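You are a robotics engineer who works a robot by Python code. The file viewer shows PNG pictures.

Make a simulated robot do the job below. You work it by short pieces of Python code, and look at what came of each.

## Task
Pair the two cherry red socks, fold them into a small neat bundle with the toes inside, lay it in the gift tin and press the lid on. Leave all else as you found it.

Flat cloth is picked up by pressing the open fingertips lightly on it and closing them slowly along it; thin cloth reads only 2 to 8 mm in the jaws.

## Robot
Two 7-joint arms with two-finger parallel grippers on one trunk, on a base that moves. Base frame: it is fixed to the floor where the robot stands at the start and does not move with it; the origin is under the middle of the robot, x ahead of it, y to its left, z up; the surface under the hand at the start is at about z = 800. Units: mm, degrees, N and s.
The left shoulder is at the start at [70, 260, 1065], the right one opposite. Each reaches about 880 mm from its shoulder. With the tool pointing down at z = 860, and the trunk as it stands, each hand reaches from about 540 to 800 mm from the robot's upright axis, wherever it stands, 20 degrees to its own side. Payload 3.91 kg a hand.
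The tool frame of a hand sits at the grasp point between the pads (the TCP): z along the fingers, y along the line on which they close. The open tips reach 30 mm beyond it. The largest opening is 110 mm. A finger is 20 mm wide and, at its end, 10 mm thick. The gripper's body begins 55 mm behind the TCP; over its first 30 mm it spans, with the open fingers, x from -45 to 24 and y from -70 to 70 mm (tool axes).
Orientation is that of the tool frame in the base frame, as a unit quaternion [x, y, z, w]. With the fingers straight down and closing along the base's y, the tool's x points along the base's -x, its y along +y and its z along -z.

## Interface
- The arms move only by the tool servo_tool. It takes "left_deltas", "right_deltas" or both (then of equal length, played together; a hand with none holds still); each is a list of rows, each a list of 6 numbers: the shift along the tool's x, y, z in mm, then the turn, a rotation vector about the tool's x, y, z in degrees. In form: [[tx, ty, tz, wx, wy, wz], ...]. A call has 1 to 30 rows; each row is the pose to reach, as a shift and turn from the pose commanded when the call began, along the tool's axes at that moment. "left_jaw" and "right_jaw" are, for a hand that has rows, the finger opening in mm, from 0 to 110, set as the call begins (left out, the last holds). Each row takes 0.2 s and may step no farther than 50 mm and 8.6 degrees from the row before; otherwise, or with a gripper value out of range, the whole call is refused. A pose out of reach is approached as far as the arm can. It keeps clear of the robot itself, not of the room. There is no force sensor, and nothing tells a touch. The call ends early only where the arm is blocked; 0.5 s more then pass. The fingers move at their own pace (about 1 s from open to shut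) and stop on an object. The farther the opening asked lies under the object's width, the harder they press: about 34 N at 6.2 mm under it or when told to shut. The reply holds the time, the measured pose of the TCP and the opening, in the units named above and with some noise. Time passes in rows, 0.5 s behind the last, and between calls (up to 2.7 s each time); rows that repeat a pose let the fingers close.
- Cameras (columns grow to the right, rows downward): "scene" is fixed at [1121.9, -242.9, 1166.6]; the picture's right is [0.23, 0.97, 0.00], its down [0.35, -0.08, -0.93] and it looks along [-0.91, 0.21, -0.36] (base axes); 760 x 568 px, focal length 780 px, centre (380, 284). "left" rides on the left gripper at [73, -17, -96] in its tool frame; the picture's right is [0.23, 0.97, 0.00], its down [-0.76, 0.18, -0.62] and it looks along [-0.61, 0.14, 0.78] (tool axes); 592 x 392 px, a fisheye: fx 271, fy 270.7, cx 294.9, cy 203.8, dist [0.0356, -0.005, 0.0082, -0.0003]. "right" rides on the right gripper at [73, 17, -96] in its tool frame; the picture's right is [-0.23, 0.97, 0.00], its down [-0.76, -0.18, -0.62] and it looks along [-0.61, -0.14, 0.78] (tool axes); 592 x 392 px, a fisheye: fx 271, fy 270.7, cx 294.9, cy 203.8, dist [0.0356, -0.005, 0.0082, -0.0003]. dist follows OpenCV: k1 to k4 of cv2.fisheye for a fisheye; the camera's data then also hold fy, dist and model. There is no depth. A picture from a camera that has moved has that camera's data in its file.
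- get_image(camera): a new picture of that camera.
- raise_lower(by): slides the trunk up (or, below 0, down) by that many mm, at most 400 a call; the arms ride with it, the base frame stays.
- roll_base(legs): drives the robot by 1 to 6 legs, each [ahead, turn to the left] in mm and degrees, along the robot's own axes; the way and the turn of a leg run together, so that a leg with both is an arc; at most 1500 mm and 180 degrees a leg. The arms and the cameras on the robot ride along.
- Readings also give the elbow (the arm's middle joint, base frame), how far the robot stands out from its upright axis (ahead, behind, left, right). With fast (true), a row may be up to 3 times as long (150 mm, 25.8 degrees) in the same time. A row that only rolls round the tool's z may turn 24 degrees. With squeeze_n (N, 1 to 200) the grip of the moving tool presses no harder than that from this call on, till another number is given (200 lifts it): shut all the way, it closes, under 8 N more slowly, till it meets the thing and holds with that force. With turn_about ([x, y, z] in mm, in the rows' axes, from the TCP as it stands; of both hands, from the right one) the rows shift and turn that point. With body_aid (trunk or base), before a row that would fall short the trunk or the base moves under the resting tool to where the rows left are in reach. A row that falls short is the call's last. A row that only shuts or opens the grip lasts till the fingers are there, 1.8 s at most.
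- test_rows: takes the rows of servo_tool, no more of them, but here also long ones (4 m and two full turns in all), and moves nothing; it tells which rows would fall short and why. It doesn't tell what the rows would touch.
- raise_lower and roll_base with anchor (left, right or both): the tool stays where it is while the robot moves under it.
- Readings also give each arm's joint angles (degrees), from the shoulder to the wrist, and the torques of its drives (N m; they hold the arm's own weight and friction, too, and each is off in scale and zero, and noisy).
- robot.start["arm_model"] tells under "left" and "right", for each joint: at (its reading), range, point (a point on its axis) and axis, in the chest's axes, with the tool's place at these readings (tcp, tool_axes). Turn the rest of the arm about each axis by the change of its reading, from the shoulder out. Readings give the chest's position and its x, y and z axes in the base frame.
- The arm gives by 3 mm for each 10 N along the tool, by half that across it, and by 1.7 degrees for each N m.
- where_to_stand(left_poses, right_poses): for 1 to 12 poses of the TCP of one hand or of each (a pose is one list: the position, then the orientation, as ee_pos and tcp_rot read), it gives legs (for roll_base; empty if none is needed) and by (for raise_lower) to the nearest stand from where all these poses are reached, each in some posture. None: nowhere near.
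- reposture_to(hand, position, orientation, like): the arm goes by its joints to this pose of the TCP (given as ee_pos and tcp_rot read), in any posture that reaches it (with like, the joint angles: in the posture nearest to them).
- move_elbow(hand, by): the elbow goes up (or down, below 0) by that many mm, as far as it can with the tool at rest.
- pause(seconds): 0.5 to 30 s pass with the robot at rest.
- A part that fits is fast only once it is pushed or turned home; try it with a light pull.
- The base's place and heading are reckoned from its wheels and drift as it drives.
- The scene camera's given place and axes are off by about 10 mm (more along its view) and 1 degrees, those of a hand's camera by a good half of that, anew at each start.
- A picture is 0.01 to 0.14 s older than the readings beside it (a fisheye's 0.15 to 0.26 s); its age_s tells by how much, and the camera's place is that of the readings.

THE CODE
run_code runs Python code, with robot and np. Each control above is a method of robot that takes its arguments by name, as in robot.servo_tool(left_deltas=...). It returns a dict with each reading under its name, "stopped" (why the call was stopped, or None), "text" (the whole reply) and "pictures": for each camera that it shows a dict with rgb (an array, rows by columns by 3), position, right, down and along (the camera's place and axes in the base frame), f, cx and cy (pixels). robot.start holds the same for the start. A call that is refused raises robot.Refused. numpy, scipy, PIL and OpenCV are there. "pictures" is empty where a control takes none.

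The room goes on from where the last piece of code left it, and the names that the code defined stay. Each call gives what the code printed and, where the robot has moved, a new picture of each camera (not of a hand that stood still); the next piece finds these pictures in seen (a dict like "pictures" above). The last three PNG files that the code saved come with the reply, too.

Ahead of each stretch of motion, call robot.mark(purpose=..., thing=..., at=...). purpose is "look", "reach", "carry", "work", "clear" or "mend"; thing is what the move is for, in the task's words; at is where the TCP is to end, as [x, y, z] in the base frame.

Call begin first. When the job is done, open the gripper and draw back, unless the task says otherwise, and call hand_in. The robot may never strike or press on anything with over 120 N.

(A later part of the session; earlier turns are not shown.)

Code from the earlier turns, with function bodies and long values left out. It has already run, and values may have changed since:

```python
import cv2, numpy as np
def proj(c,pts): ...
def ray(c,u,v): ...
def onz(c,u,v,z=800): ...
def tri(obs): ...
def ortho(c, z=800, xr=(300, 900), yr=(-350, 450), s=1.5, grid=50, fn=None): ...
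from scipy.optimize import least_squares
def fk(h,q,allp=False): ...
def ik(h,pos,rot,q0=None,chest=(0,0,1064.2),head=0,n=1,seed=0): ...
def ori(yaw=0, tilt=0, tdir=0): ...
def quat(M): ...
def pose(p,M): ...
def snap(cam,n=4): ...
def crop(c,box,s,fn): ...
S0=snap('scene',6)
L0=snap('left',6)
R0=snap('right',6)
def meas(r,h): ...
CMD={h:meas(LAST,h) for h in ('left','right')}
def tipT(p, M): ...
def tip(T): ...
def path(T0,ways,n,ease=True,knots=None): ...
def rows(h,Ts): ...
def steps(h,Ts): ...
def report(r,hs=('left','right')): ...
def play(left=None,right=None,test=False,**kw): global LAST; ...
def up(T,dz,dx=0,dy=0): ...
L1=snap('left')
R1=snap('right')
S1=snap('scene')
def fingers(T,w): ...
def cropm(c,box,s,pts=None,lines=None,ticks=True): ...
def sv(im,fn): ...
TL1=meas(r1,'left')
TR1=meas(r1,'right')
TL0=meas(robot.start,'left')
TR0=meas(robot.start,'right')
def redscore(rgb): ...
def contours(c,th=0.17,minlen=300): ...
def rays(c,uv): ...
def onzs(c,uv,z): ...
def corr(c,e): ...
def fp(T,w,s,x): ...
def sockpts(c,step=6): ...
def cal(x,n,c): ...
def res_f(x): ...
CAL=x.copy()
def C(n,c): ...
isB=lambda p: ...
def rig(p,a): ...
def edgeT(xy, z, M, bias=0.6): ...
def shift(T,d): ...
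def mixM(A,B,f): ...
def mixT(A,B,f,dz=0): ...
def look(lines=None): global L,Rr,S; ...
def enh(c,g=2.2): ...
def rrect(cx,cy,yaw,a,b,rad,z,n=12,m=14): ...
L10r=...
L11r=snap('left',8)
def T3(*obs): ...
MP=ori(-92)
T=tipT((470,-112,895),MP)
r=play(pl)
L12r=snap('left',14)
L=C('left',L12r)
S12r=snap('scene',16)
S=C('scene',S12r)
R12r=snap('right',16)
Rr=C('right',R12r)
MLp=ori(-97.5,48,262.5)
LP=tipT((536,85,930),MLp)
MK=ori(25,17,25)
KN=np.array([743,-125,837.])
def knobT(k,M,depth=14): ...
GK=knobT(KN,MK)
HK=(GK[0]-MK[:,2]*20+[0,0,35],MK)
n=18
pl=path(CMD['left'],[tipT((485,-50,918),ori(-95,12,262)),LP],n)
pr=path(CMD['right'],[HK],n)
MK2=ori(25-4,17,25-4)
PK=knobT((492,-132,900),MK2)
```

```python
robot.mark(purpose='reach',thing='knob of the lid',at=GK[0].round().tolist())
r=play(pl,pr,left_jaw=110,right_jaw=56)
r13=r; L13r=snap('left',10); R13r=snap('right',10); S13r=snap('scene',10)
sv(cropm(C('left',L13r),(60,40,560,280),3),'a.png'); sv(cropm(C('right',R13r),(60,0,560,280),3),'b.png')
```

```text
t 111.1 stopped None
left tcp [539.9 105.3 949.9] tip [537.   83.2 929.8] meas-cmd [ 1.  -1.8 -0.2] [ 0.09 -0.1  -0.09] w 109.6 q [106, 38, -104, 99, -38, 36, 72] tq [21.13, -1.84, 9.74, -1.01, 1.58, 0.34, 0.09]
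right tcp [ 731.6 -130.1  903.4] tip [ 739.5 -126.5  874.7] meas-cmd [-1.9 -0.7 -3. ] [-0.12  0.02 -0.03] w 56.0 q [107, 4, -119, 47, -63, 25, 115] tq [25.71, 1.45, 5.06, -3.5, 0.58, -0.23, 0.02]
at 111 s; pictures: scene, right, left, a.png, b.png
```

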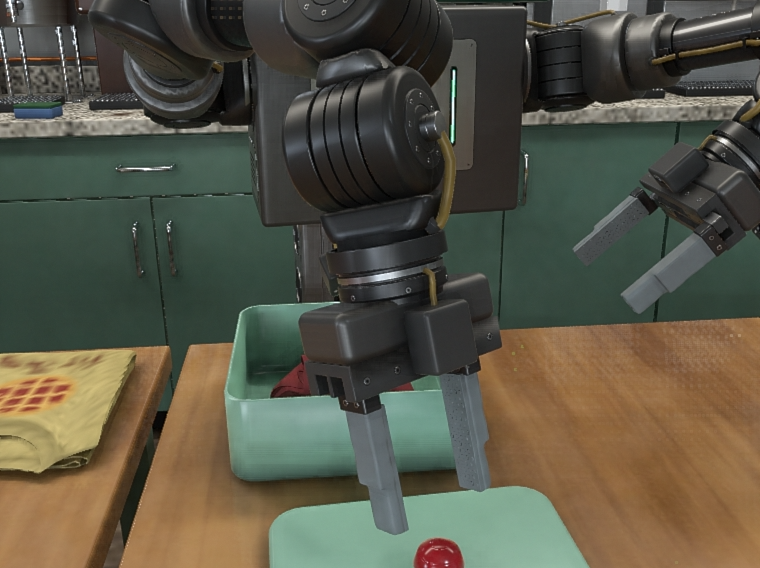

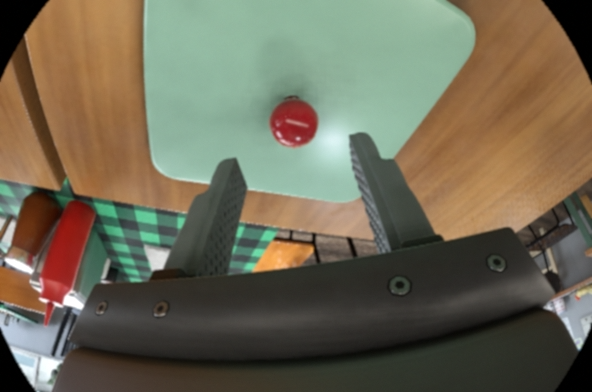

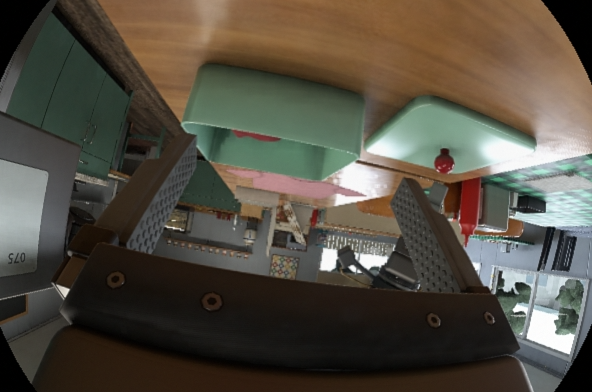

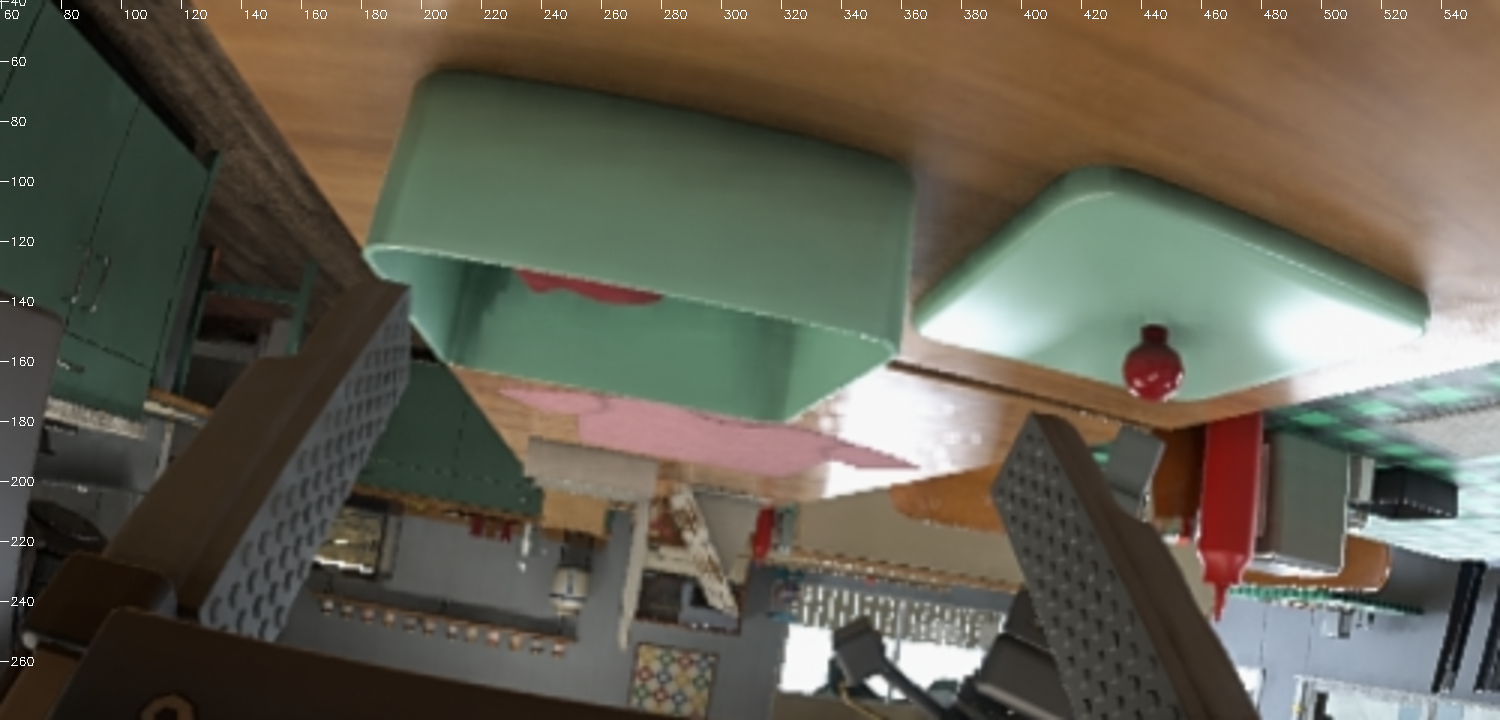

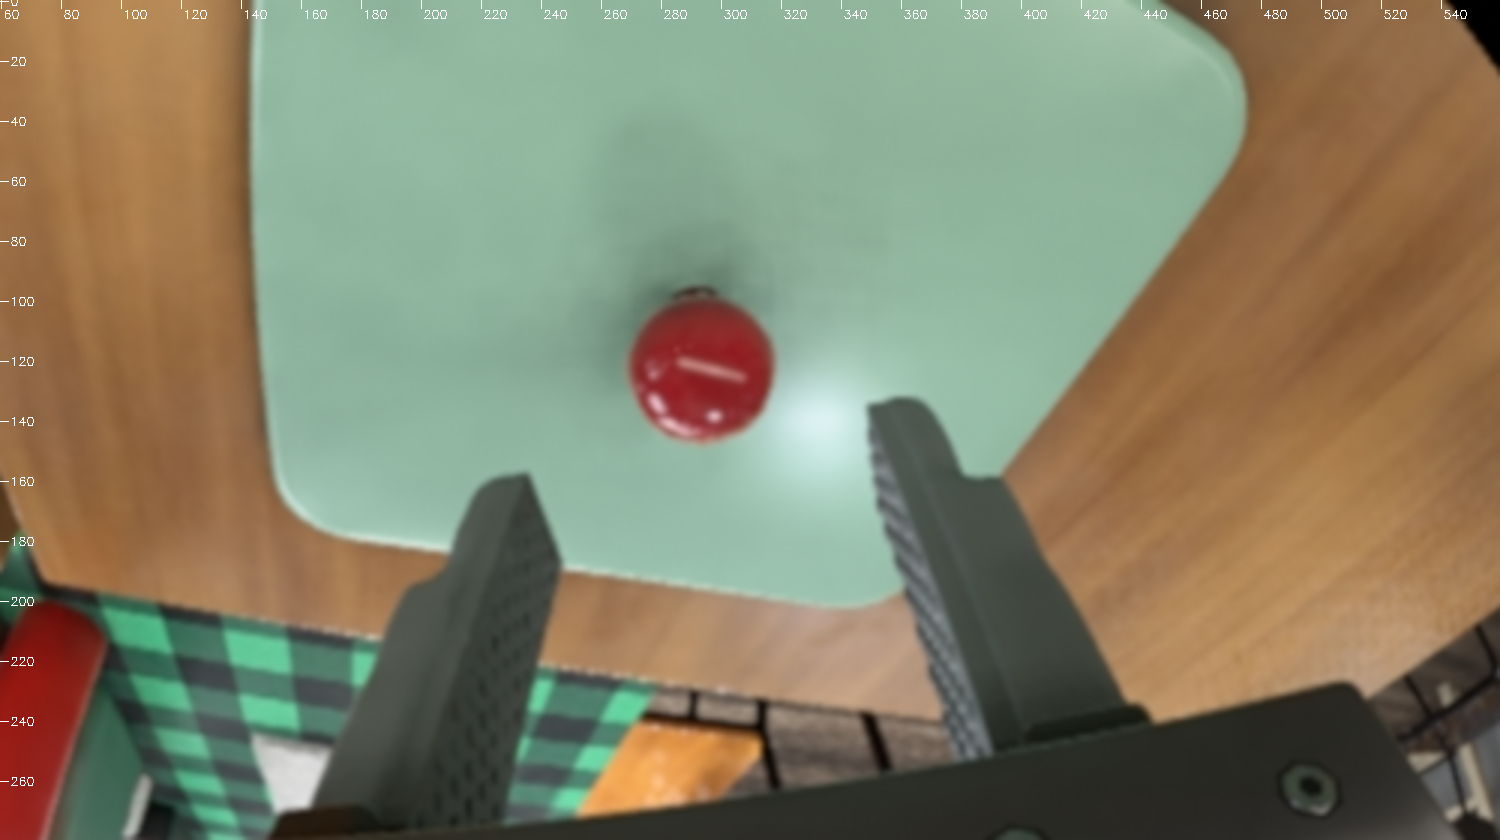

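```python
from scipy.ndimage import map_coordinates, gaussian_filter
def edges(c,kind='wood',step=10):
    f=c['rgb'].astype(np.float32); d=f[...,1]-f[...,0]; gb=f[...,1]-f[...,2]
    up4=cv2.resize(d,None,fx=4,fy=4,interpolation=cv2.INTER_CUBIC)
    cs,_=cv2.findContours((up4>(0 if kind=='wood' else -25)).astype(np.uint8),cv2.RETR_LIST,cv2.CHAIN_APPROX_NONE)
    k=np.vstack([(q[::step,0,:]+.5)/4-.5 for q in cs if len(q)>120])
    ds=gaussian_filter(d,1.0); gy,gx=np.gradient(ds)
    sm=lambda A,p:map_coordinates(A,[p[...,1],p[...,0]],order=1,mode='nearest')
    nn=np.stack([sm(gx,k),sm(gy,k)],1); nn/=np.linalg.norm(nn,axis=1)[:,None]+1e-9
    dg=sm(d,k+3*nn); dw=sm(d,k-3*nn); w=sm(gb,k-3*nn); lum=sm(f[...,1],k+3*nn)
    H,W=d.shape
    ok=(dg>12)&(lum>55)&(k[:,0]>5)&(k[:,0]<W-6)&(k[:,1]>5)&(k[:,1]<H-6)
    ok&=((dw<-14)&(w>9)) if kind=='wood' else ((dw<-45)&(w<9))
    k,nn,dg,dw=k[ok],nn[ok],dg[ok],dw[ok]
    ts=np.linspace(-2.5,2.5,21); pr=sm(d,k[:,None,:]+ts[None,:,None]*nn[:,None,:])
    fr=np.clip((pr-dw[:,None])/(dg-dw)[:,None],0,1); t0=2.5-5*fr.mean(1)
    return k+t0[:,None]*nn
def sdf(p,m):
    cx,cy,yaw,a,b,rad,z0,z1,rb,rt=m[:10]
    c,s=np.cos(np.radians(yaw)),np.sin(np.radians(yaw)); dx=p[...,0]-cx; dy=p[...,1]-cy
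    x=np.abs(c*dx+s*dy)-a/2+rad; y=np.abs(-s*dx+c*dy)-b/2+rad
    d2=np.hypot(np.maximum(x,0),np.maximum(y,0))+np.minimum(np.maximum(x,y),0)-rad
    top=p[...,2]>(z0+z1)/2; rr=np.where(top,rt,rb)
    u=d2+rr; v=np.abs(p[...,2]-(z0+z1)/2)-(z1-z0)/2+rr
    return np.hypot(np.maximum(u,0),np.maximum(v,0))+np.minimum(np.maximum(u,v),0)-rr
def raymin(o,D,m,it=26):
    t0=((np.array([m[0],m[1],(m[6]+m[7])/2])-o)*D).sum(1); lo=np.maximum(t0-170,10); hi=t0+170; g=0.381966
    for _ in range(it):
        a=lo+(hi-lo)*g; b=hi-(hi-lo)*g; k=sdf(o+a[:,None]*D,m)<sdf(o+b[:,None]*D,m)
        hi=np.where(k,b,hi); lo=np.where(k,lo,a)
    t=(lo+hi)/2; return t
def unit(D): return D/np.linalg.norm(D,axis=1)[:,None]
VW=[('left',L0),('left',L10r),('left',L11r),('left',L12r),('left',L13r),('left',L1),('right',R0),('right',R12r),('right',R13r),('right',R1),('scene',S0),('scene',S12r)]
ED=[edges(c) for _,c in VW]; EK=[edges(c,'red',4) for _,c in VW]
tin=np.array([492,-132,-7.5,201,201,22,800,874.5,3,.5]); lid=np.array([743,-125,-3.5,206,206,25,800,815,1,3]); ball=np.array([743,-125,837,15.])
nv=len(VW)
x0=np.r_[CAL,tin,lid,ball,np.zeros(6*nv),11,30,0]   # 19,10,10,4, views, finger half width, tip length, pad offset
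def cams(x): return [corr(cal(x,n,c),x[43+6*i:49+6*i]) for i,(n,c) in enumerate(VW)]
FD=[('left',L1,TL1,54.4,-1,1,(250.3,143.5)),('left',L1,TL1,54.4,1,1,(358.1,165.7)),('left',L0,TL0,110,-1,1,(196.5,134.7)),('left',L0,TL0,110,-1,-1,(195.9,166.1)),('left',L0,TL0,110,1,1,(403.9,176.1)),('left',L0,TL0,110,1,-1,(389.9,201.9)),
('right',R1,TR1,54.1,-1,1,(237.3,156.5)),('right',R1,TR1,54.1,-1,-1,(248.7,185.7)),('right',R1,TR1,54.1,1,1,(346.3,134.9)),('right',R0,TR0,110,-1,1,(190.1,167.9)),('right',R0,TR0,110,-1,-1,(203.5,194.9)),('right',R0,TR0,110,1,1,(401.3,125.7)),('right',R0,TR0,110,1,-1,(401.7,159.9)),
('scene',S1,TR1,54.1,1,1,(597.5,407.3)),('scene',S1,TR1,54.1,1,-1,(614.3,394.2)),('scene',S1,TR1,54.1,-1,1,(660,437.8)),('scene',S0,TL0,110,-1,-1,(605.5,196.7)),('scene',S0,TL0,110,1,1,(730,181.7)),('scene',S0,TL0,110,1,-1,(747.3,187.5)),('scene',S0,TR0,110,-1,-1,(43,269.5)),('scene',S0,TR0,110,-1,1,(46.7,262.5)),('scene',S0,TR0,110,1,-1,(168.7,259.7))]
def prior(x):
    r=[(proj(cal(x,n,c),T[0]+T[1]@np.array([sx*x[-3],s*(w/2+x[-1]),x[-2]]))-uv)/1.0 for n,c,T,w,s,sx,uv in FD]
    pv=x[43:43+6*nv].reshape(nv,6)/np.array([.6,.6,.6,.15,.15,.15]); pv=pv*np.array([20 if n=='scene' else 1 for n,_ in VW])[:,None]
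    return np.r_[np.ravel(r),x[0:3]/5,x[3:6]/.7,x[6:9]/5,x[9:12]/.7,x[12:15]/10,x[15:18]/1,(x[18]-803)/2,pv.ravel(),
      (x[25]-800)/.5,(x[35]-800)/.5,(x[27]-3)/2,(x[28]-.5)/.2,(x[37]-1)/.5,(x[38]-3)/2,(x[-3]-11)/1,(x[-2]-30)/.5,x[-1]/.5]
x=x0.copy()
for it,th in enumerate((9,6,3.5,2.2,2.0)):
    cs=cams(x); A=[]
    for i,c in enumerate(cs):
        D=unit(rays(c,ED[i])); o=c['position']
        tt=[raymin(o,D,m) for m in (x[19:29],x[29:39])]; ss=[sdf(o+t[:,None]*D,m) for t,m in zip(tt,(x[19:29],x[29:39]))]
        for j in (0,1):
            ok=(np.abs(ss[j])<th)&(ss[1-j]>1)
            if ok.sum()>5: A.append((i,j,ED[i][ok],tt[j][ok]))
        if len(EK[i]):
            D=unit(rays(c,EK[i])); dd=np.linalg.norm(np.cross(x[39:42]-o,D),axis=1)-x[42]; ok=np.abs(dd)<th
            if ok.sum()>15: A.append((i,2,EK[i][ok],None))
    def parts(x):
        cs=cams(x); out=[]
        for i,j,uv,t in A:
            D=unit(rays(cs[i],uv)); o=cs[i]['position']
            if j==2: out.append(np.linalg.norm(np.cross(x[39:42]-o,D),axis=1)-x[42])
            else:
                m=x[19+10*j:29+10*j]; out.append(sdf(o+raymin(o,D,m,18)[:,None]*D,m))
        return out
    def rs(x): return np.r_[prior(x),np.concatenate(parts(x))/2.0]
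    for _ in range(2):
        r0=rs(x); J=np.stack([(rs(x+.05*e)-r0)/.05 for e in np.eye(len(x))],1)
        x=x-np.linalg.solve(J.T@J+1e-4*np.eye(len(x)),J.T@r0)
np.set_printoptions(suppress=True,linewidth=170)
print('cal',x[:19].round(2)); print('tin',x[19:29].round(2)); print('lid',x[29:39].round(2)); print('ball',x[39:43].round(2),x[-3:].round(2))
print(x[43:43+6*nv].reshape(nv,6).round(2))
for (i,j,uv,t),p in zip(A,parts(x)): print(i,VW[i][0],j,len(uv),round(p.mean(),2),round(p.std(),2))
print(prior(x)[:44].round(1)); XB=x.copy()
```

```text
cal [ -2.39  -2.65   4.53   0.21  -0.32   0.16  -0.85   4.     7.32   0.36   0.35  -0.82  -1.9    4.17   5.02   0.86  -0.46   0.37 803.  ]
tin [ 491.58 -135.1    -7.47  198.99  199.28   20.77  800.16  874.67    6.13    0.4 ]
lid [ 744.44 -125.19   -4.23  205.76  206.01   24.22  800.09  814.83    1.18    3.92]
ball [ 744.62 -125.31  837.14   14.67] [ 9.57 29.93  0.79]
[[ 0.23  0.31 -0.55 -0.1  -0.03 -0.07]
 [-0.39 -0.13 -2.44  0.07  0.06 -0.06]
 [ 1.53 -0.02  2.43 -0.06  0.1  -0.08]
 [ 0.77  0.7   1.59 -0.11  0.13  0.02]
 [ 0.43  0.22 -0.09  0.03  0.2   0.18]
 [-0.03 -0.06 -0.09  0.02 -0.04  0.01]
 [-0.62 -0.84 -1.12  0.27  0.12 -0.2 ]
 [-0.16  0.34 -0.03 -0.1  -0.04  0.12]
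 [ 0.75 -0.64 -0.52  0.13  0.13 -0.03]
 [-0.25  0.57  0.78 -0.17 -0.25  0.13]
 [ 0.    0.    0.   -0.    0.    0.  ]
 [-0.    0.    0.   -0.   -0.    0.  ]]
0 left 0 56 0.23 0.38
0 left 1 161 -0.08 0.28
0 left 2 61 0.08 0.48
1 left 0 245 -0.23 0.16
1 left 1 153 -0.07 0.26
1 left 2 65 -0.19 0.41
2 left 0 206 0.18 0.18
2 left 1 105 0.12 0.25
2 left 2 69 -0.21 0.46
3 left 0 197 0.13 0.14
3 left 1 105 0.03 0.35
3 left 2 63 -0.3 0.47
4 left 0 31 0.09 0.38
4 left 1 76 0.11 0.36
4 left 2 28 -0.38 0.54
5 left 1 12 0.08 0.31
6 right 0 93 -0.45 0.83
7 right 0 109 -0.01 0.28
7 right 1 60 0.03 0.25
8 right 1 196 -0.08 0.16
8 right 2 125 0.33 0.25
9 right 0 7 -1.58 0.55
10 scene 0 106 0.09 0.2
10 scene 1 98 0.07 0.15
10 scene 2 73 0.07 0.33
11 scene 0 108 0.1 0.26
11 scene 1 99 0.07 0.16
11 scene 2 73 0.07 0.34
[-0.1 -1.9 -0.9 -1.7 -1.  -0.5 -1.3  0.5 -0.3  0.7 -0.3  1.5  1.   2.4  0.8  2.8  0.1  3.1  0.3 -2.3  0.3 -1.6 -1.1 -1.3 -0.9 -2.3  0.9 -0.9  0.8 -1.2  0.8  0.4  0.1
  0.5  0.1  0.3 -0.4  0.2 -0.6 -0.5 -0.8  0.1 -0.3 -0.3]
at 111 s; pictures: none, as the robot has not moved
```

```python
CAL=XB[:19].copy(); TIN=XB[19:29].copy(); LID=XB[29:39].copy(); KN=XB[39:42].copy()
CMD['right']=mixT(CMD['right'],meas(r13,'right'),.8)
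GK=knobT(KN,MK,14)
pr=path(CMD['right'],[(GK[0]-MK[:,2]*18,MK),GK],8,knots=[.55,1])
robot.mark(purpose='reach',thing='knob of the lid',at=GK[0].round().tolist())
r=play(None,pr)
if np.linalg.norm(meas(r,'right')[0]-GK[0])<4:
    robot.mark(purpose='work',thing='knob of the lid (grip)',at=GK[0].round().tolist())
    r=play(None,[GK],right_jaw=0,squeeze_n=30)
r14=r
```

```text
t 113.0 stopped None
right tcp [ 740.6 -128.6  852.5] tip [ 748.5 -124.9  823.8] meas-cmd [ 0.2 -1.3  0.1] [-0.13 -0.    0.1 ] w 56.0 q [102, 3, -122, 45, -58, 24, 116] tq [26.34, 1.41, 5.09, -3.52, 0.56, -0.21, 0.02]
t 114.4 stopped None
right tcp [ 741.1 -128.4  852.4] tip [ 749.  -124.8  823.7] meas-cmd [ 0.7 -1.1 -0. ] [-0.16  0.11  0.11] w 30.5 q [102, 2, -122, 45, -58, 25, 116] tq [27.23, 0.63, 4.9, -4.17, 0.52, -0.11, -0.02]
at 114 s; pictures: scene, right
```

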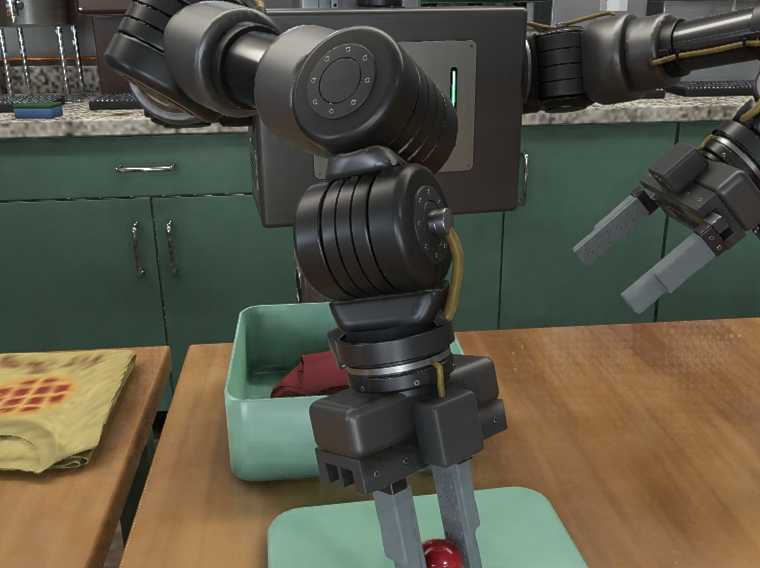

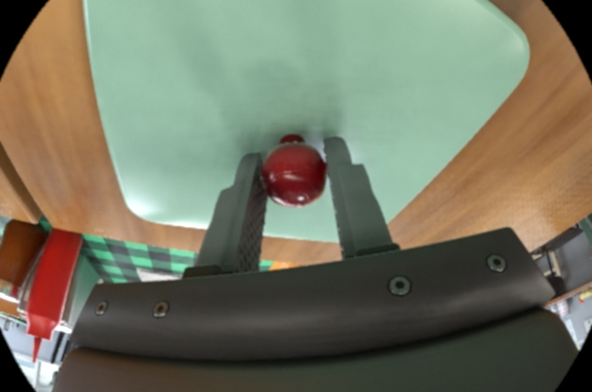

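```python
MK2=ori(25-3.24,17,25-3.24)
HP=knobT((TIN[0],TIN[1],919),MK2)
ways=[up(GK,50,-7),(GK[0]+[-28,-1,96],MK),(HP[0]+[70,2,20],MK2),(HP[0]+[8,0,12],MK2),HP]
pr=path(CMD['right'],ways,24,knots=[.2,.36,.7,.88,1])
t=play(None,pr+[up(HP,-25)],test=True)
if 'every row' in t['text']:
    robot.mark(purpose='carry',thing='lid onto the gift tin',at=HP[0].round().tolist())
    r=play(None,pr)
    r15=r; L=C('left',snap('left',10)); S=C('scene',snap('scene',10)); Rr=C('right',snap('right',10))
    sv(cropm(S,(200,240,520,490),4),'a.png'); sv(cropm(L,(160,50,400,230),5),'b.png')
```

```text
right steps (np.float64(30.2), np.float64(0.5))
every row is in reach
t 119.5 stopped None
right tcp [ 488.2 -137.7  933. ] tip [ 496.3 -134.5  904.3] meas-cmd [ 1.  -0.9 -1.3] [-0.12 -0.01  0.14] w 0.0 q [121, 25, -106, 122, -68, 5, 166] tq [17.98, -0.48, 7.11, -2.96, 0.2, -0.34, -0.07]
at 119 s; pictures: scene, right, a.png, b.png
```

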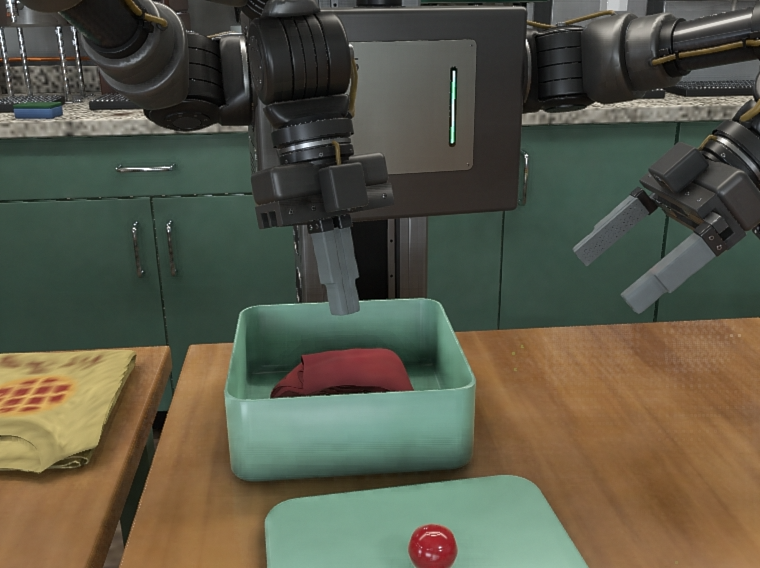

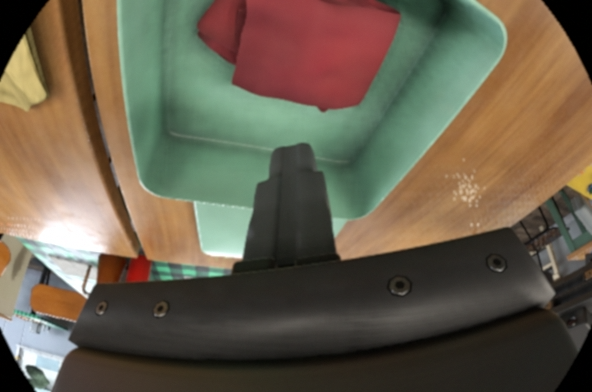

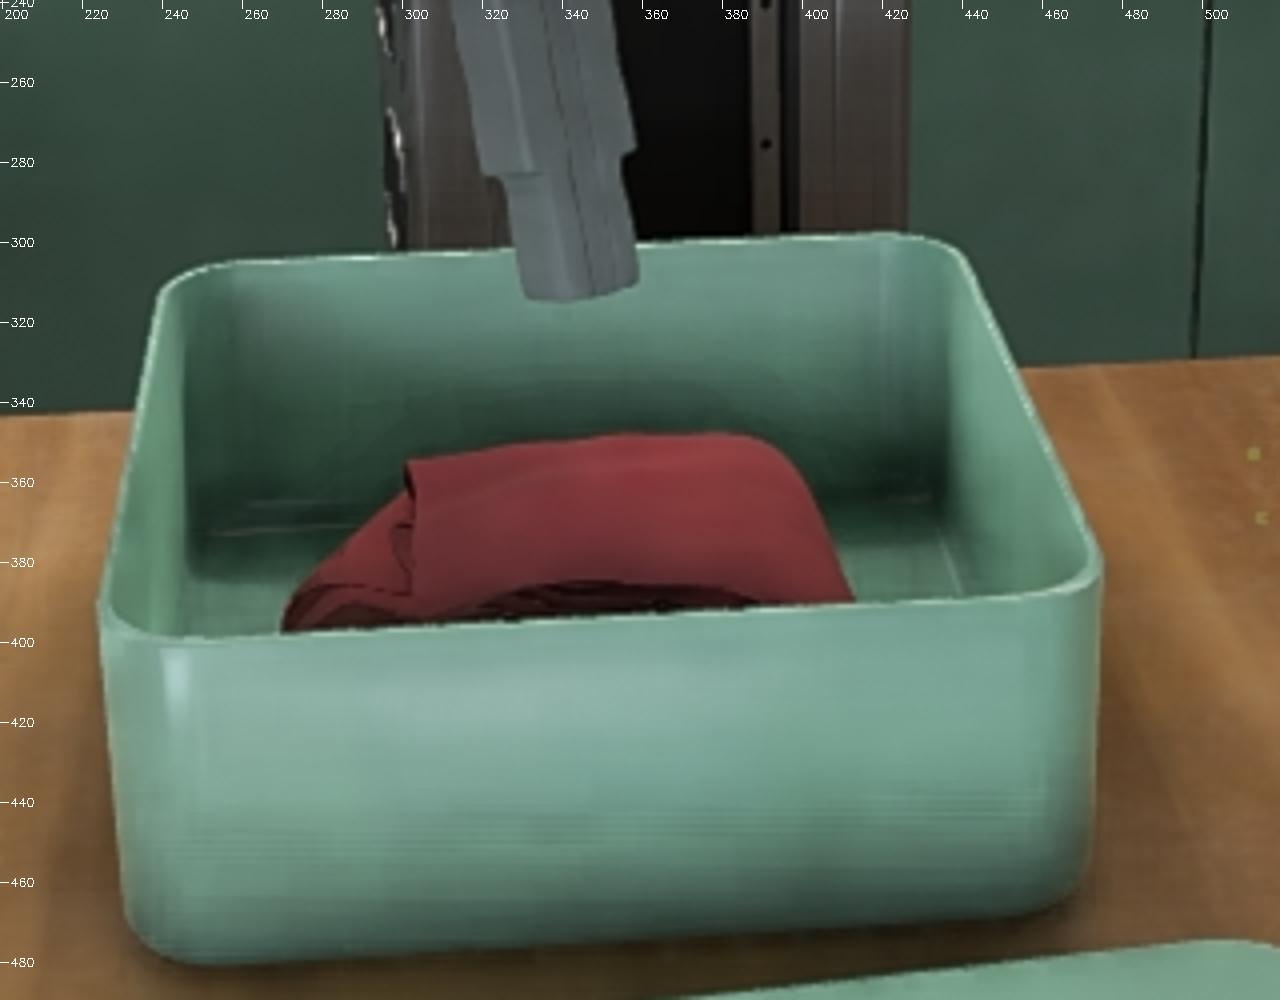

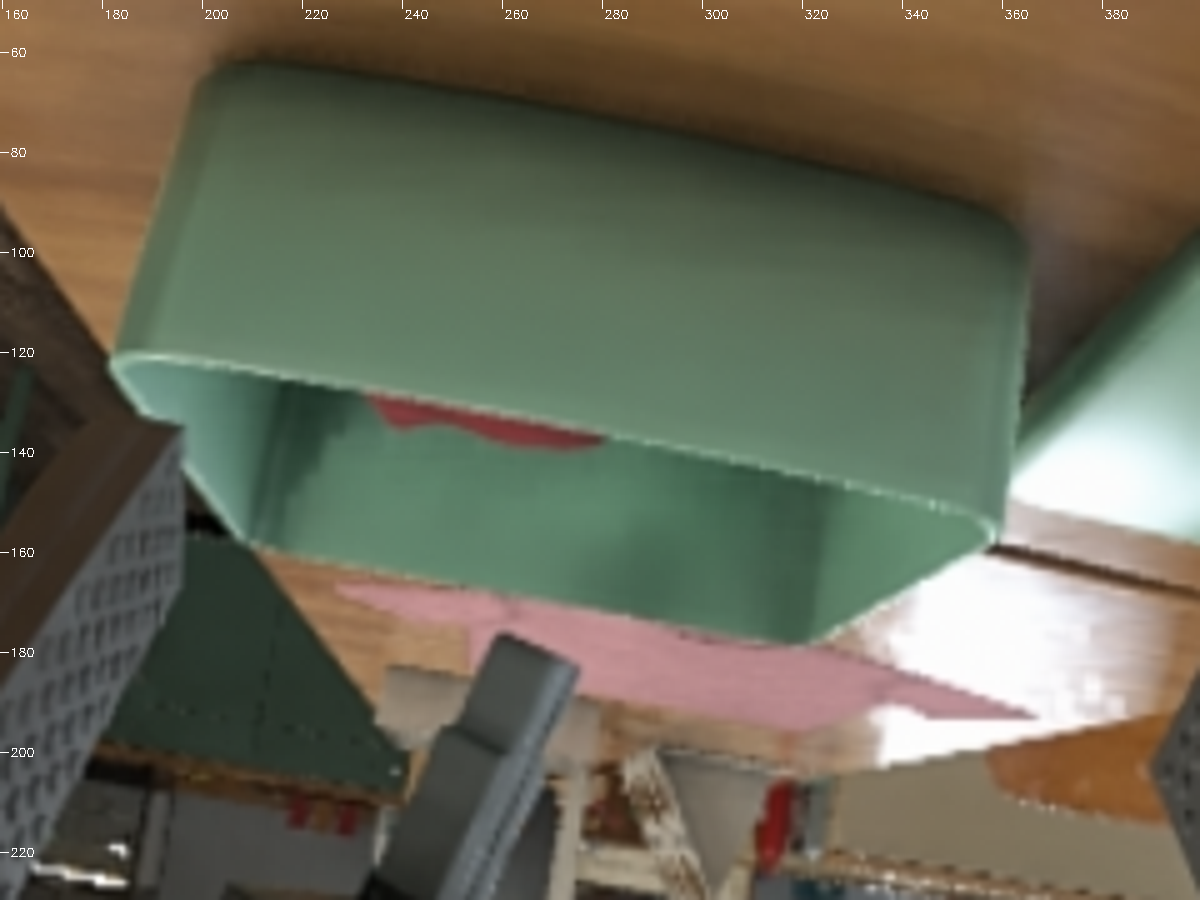

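```python
T14=meas(r14,'right')
cam=dict(R13r); T13=meas(r13,'right')
dR_=T14[1]@T13[1].T
for k in ('right','down','along'): cam[k]=dR_@R13r[k]
cam['position']=T14[0]+dR_@(R13r['position']-T13[0]); cam=C('right',cam)
d=ray(cam,294.5,174); ang=np.arccos(d@ray(cam,294.5+32.3,174)); p=cam['position']+d*14.9/np.sin(ang)
print('ball',p.round(1),'in tool',(T14[1].T@(p-T14[0])).round(1),'fit ball in tool',(T14[1].T@(KN-T14[0])).round(1))
print(r15['text'])
def fitlid(views,m0,free=(0,1,2)):
    m=m0.copy(); E=[edges(c) for c in views]
    for th in (16,8,4,2):
        A=[]
        for c,e in zip(views,E):
            D=unit(rays(c,e)); o=c['position']; s=sdf(o+raymin(o,D,m)[:,None]*D,m); s2=sdf(o+raymin(o,D,TIN)[:,None]*D,TIN)
            ok=(np.abs(s)<th)&(s2>3)
            if ok.sum()>4: A.append((o,D[ok]))
        def f(v):
            mm=m.copy(); mm[list(free)]=v; return np.concatenate([sdf(o+raymin(o,D,mm)[:,None]*D,mm) for o,D in A])
        o=least_squares(f,m[list(free)],loss='soft_l1',diff_step=1e-4); m[list(free)]=o.x
    print([len(D) for _,D in A],np.std(o.fun).round(2)); return m
m=LID.copy(); m[0]-=12
LID2=fitlid([S,L,Rr],m); print(LID2.round(1))
print(tri([(S,432.5,548),(L,*proj(L,np.r_[LID2[:2],837]))]), proj(S,np.r_[LID2[:2],837]))
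sv(cropm(L,(340,70,560,200),6,pts=np.r_[LID2[:2],837][None]),'a.png')
```

```text
ball [ 745.3 -129.3  838.8] in tool [ 0.7 -2.6 14. ] fit ball in tool [ 0.1  1.3 15.9]
clock: 119.5
left_ee_pos: [539.7, 105.3, 949.9]
left_tcp_rot: [0.688, 0.602, -0.305, 0.268]
left_width: 109.6
left_joint angles: [106.2, 38.4, -103.6, 99.3, -38.3, 35.5, 72.2]
left_joint torques: [21.16, -2.21, 9.55, -0.71, 1.46, 0.27, 0.02]
left_elbow: [373.5, 472.8, 1147.0]
right_ee_pos: [488.2, -137.7, 933.0]
right_tcp_rot: [-0.188, 0.971, 0.027, 0.145]
right_width: 0.0
right_joint angles: [120.8, 25.2, -106.4, 122.4, -68.3, 5.4, 165.6]
right_joint torques: [17.98, -0.48, 7.11, -2.96, 0.2, -0.34, -0.07]
right_elbow: [377.9, -396.1, 1241.0]
right joints allow a turn about the tool's z of: [0.0, -340.0]
trunk travel left (down, up): [-575.0, 365.0]
robot x, y, heading: [1.3, 4.9, -0.1]
stands out: [617.0, 284.0, 547.0, 464.0]
chest position: [1.9, 0.5, 1065.4]
chest axes: [[1.0, 0.0, -0.0002], [0.0, 1.0, 0.0], [0.0002, 0.0, 1.0]]
[89, 41, 25] 0.71
[ 730.3 -124.9   -2.6  205.8  206.    24.2  800.1  814.8    1.2    3.9]
(array([ 730.63468684, -124.93778427,  836.72599748]), [0.357466153628572, 0.3574661536284826]) [431.99273878 546.83927467]
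at 119 s; pictures: a.png
```

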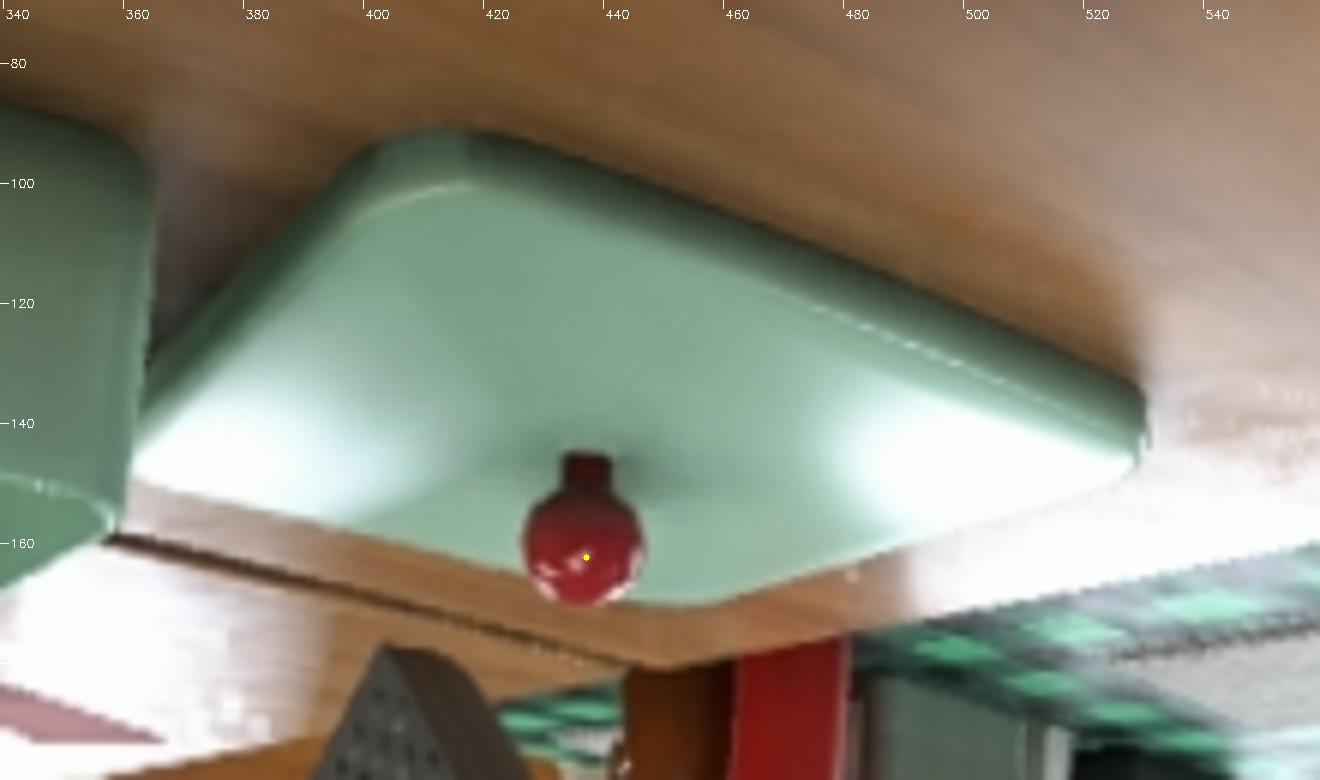

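```python
CMD['right']=mixT(CMD['right'],meas(r15,'right'),.5)
KN=np.r_[LID2[:2]+[.2,0],837.1]
for tl in (8,10,12,14):
    M=ori(30,tl,30); G=knobT(KN,M,18); M2=ori(30-4.9,tl,30-4.9); H=knobT((TIN[0],TIN[1],919),M2)
    print(tl,tip(G)); play(None,[up(G,70,-60),up(G,30,-8),G,up(G,25),up(G,60,-5),up(G,96,-20),up(H,15,60),H,up(H,-25)],test=True)
```

```text
8 [ 732.65613955 -123.66030894  819.27517476]
right steps (np.float64(182.3), np.float64(12.1))
every row is in reach
10 [ 733.19355281 -123.35003325  819.37346045]
right steps (np.float64(181.9), np.float64(10.7))
every row is in reach
12 [ 733.72766812 -123.04166163  819.49334319]
right steps (np.float64(181.6), np.float64(9.6))
every row is in reach
14 [ 734.25783475 -122.73556979  819.63467693]
right steps (np.float64(181.2), np.float64(8.7))
every row is in reach
at 119 s; pictures: scene
```

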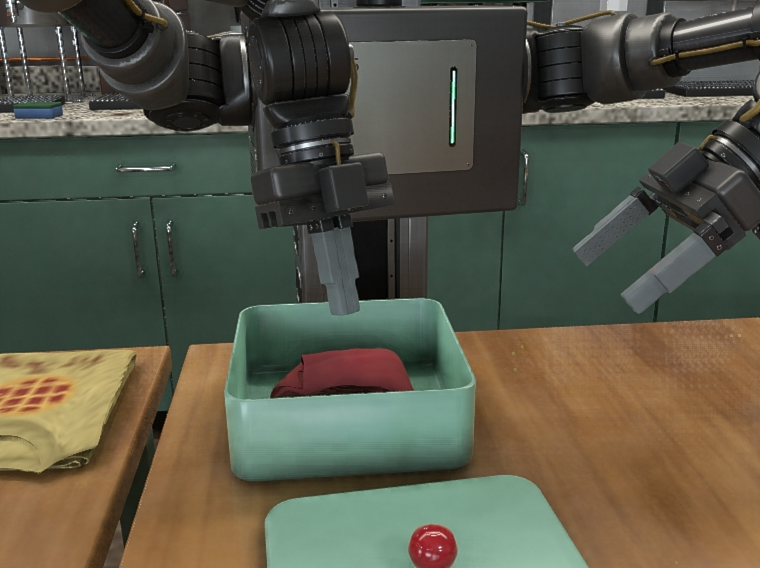

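```python
MK=ori(30,10,30); GK=knobT(KN,MK,19)
pr=path(CMD['right'],[up(GK,80,-90),up(GK,42,-10),GK],20,knots=[.42,.74,1])
print(steps('right',pr))
robot.mark(purpose='mend',thing='knob of the lid (slipped, pick up again)',at=GK[0].round().tolist())
r=play(None,pr,right_jaw=54,squeeze_n=200)
Rr=C('right',snap('right',4)); L=C('left',snap('left',6))
def balltool(c,T):
    e=edges(c,'red',3); D=unit(rays(c,e)); o=c['position']; p=T[0]+12*T[1][:,2]
    for th in (8,3,1.5):
        ok=np.abs(np.linalg.norm(np.cross(p-o,D),axis=1)-14.9)<th
        p=least_squares(lambda p:np.r_[np.linalg.norm(np.cross(p-o,D[ok]),axis=1)-14.9,(p-T[0])@T[1][:,1]*.02],p,loss='soft_l1').x
    return p.round(1),(T[1].T@(p-T[0])).round(1),ok.sum()
print(balltool(Rr,meas(r,'right')))
sv(cropm(L,(340,70,560,220),6),'a.png'); sv(cropm(Rr,(180,80,420,280),4),'b.png')
```

```text
(np.float64(24.4), np.float64(1.7))
t 123.8 stopped None
right tcp [ 729.1 -127.   848.2] tip [ 733.7 -124.5  818.7] meas-cmd [ 0.3 -1.1  0.3] [-0.15 -0.14  0.01] w 54.3 q [102, -4, -134, 36, -59, 40, 111] tq [25.47, 1.03, 2.81, -4.86, 0.36, 0.0, 0.0]
(array([ 731.1, -126.1,  837. ]), array([-0.2, -0.2, 11.5]), np.int64(165))
at 124 s; pictures: scene, right, a.png, b.png
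```

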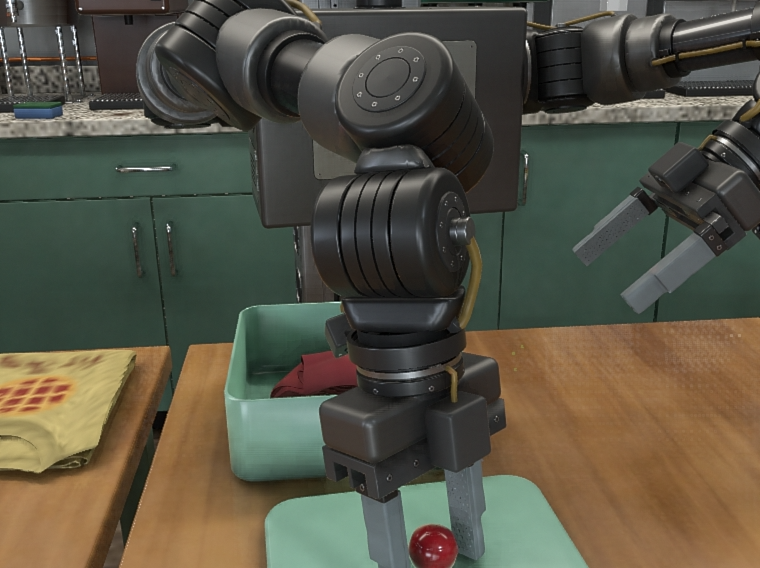

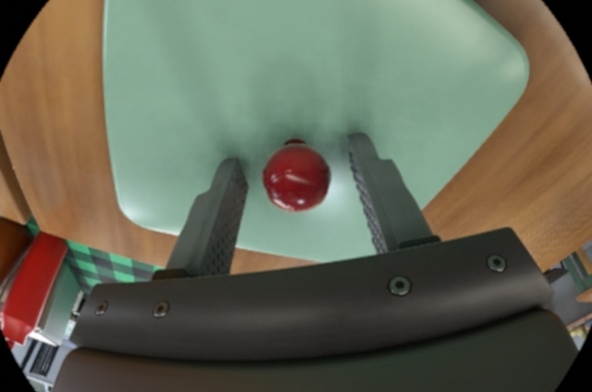

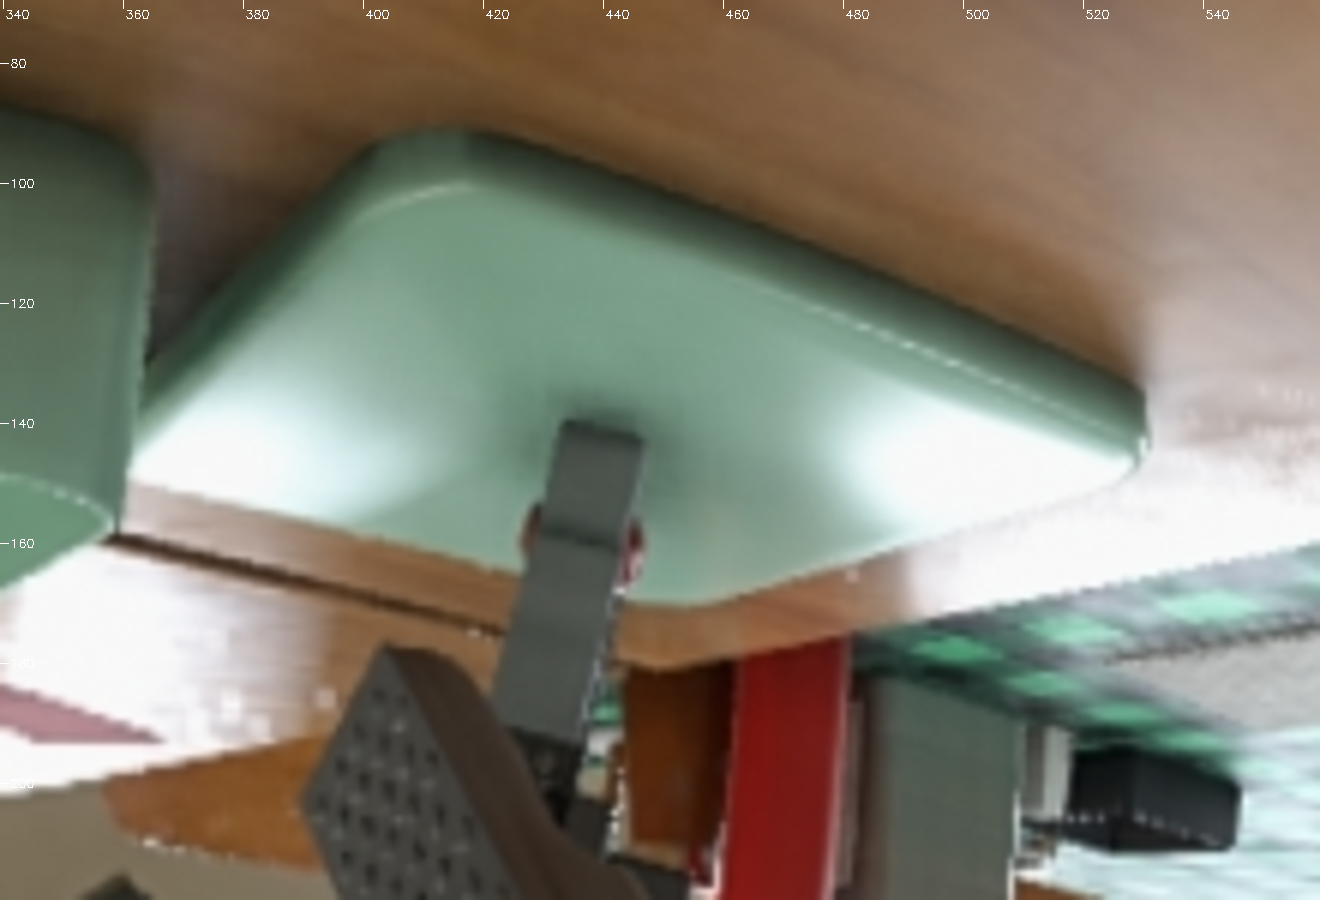

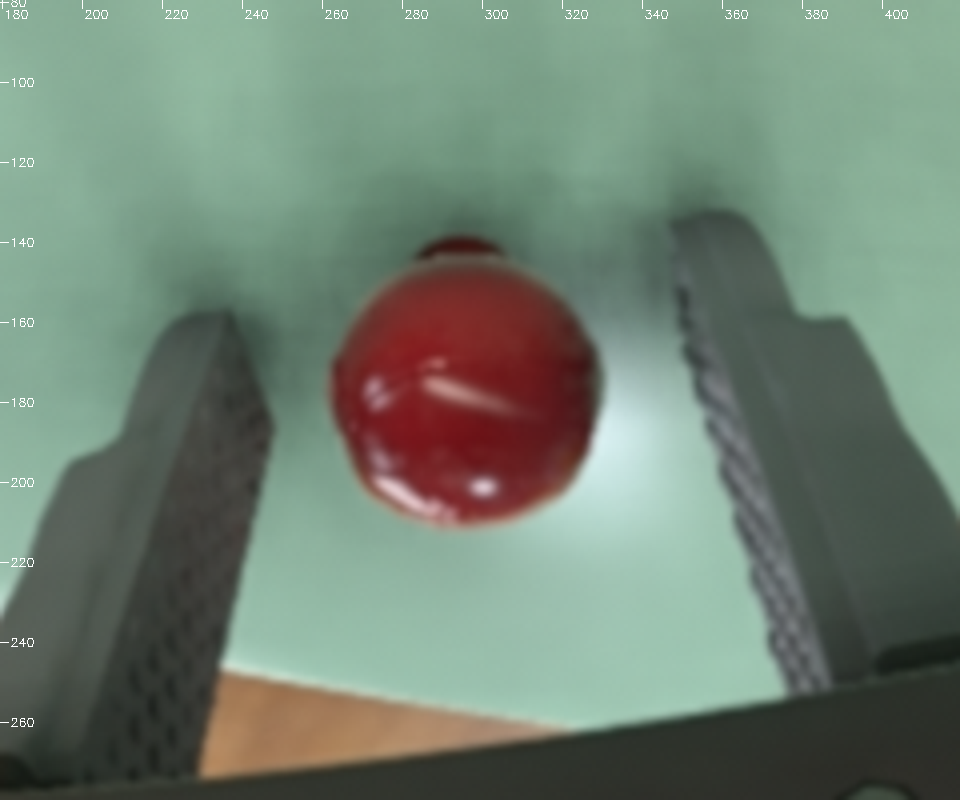

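```python
robot.mark(purpose='work',thing='knob of the lid (grip)',at=GK[0].round().tolist())
r=play(None,[GK,GK,GK],right_jaw=0)
Rr=C('right',snap('right',3)); print(balltool(Rr,meas(r,'right')))
robot.mark(purpose='carry',thing='lid onto the gift tin',at=up(GK,18)[0].round().tolist())
r=play(None,path(CMD['right'],[up(GK,18)],5),right_jaw=0)
r16=r
Rr=C('right',snap('right',4)); L=C('left',snap('left',6)); print(balltool(Rr,meas(r,'right')))
sv(cropm(L,(340,70,560,220),6),'a.png'); sv(cropm(Rr,(180,80,420,280),4),'b.png')
```

```text
t 125.0 stopped None
right tcp [ 729.4 -127.2  847.8] tip [ 733.9 -124.7  818.3] meas-cmd [ 0.6 -1.3 -0.1] [-0.18 -0.03  0.01] w 30.4 q [102, -4, -134, 35, -59, 40, 111] tq [27.13, 0.98, 2.92, -5.16, 0.3, -0.08, -0.03]
(array([ 732. , -127.2,  836.9]), array([-0.3, -1.3, 11.1]), np.int64(58))
t 126.3 stopped None
right tcp [ 730.2 -127.   866.9] tip [ 734.7 -124.5  837.4] meas-cmd [ 1.4 -1.1  1. ] [-0.18 -0.03  0.01] w 30.4 q [104, -4, -134, 35, -60, 42, 110] tq [26.99, 1.91, 2.88, -5.03, 0.23, -0.02, -0.02]
(array([ 731.5, -129.2,  856.8]), array([ 1.7, -2.5,  9.9]), np.int64(52))
at 126 s; pictures: scene, right, a.png, b.png
```

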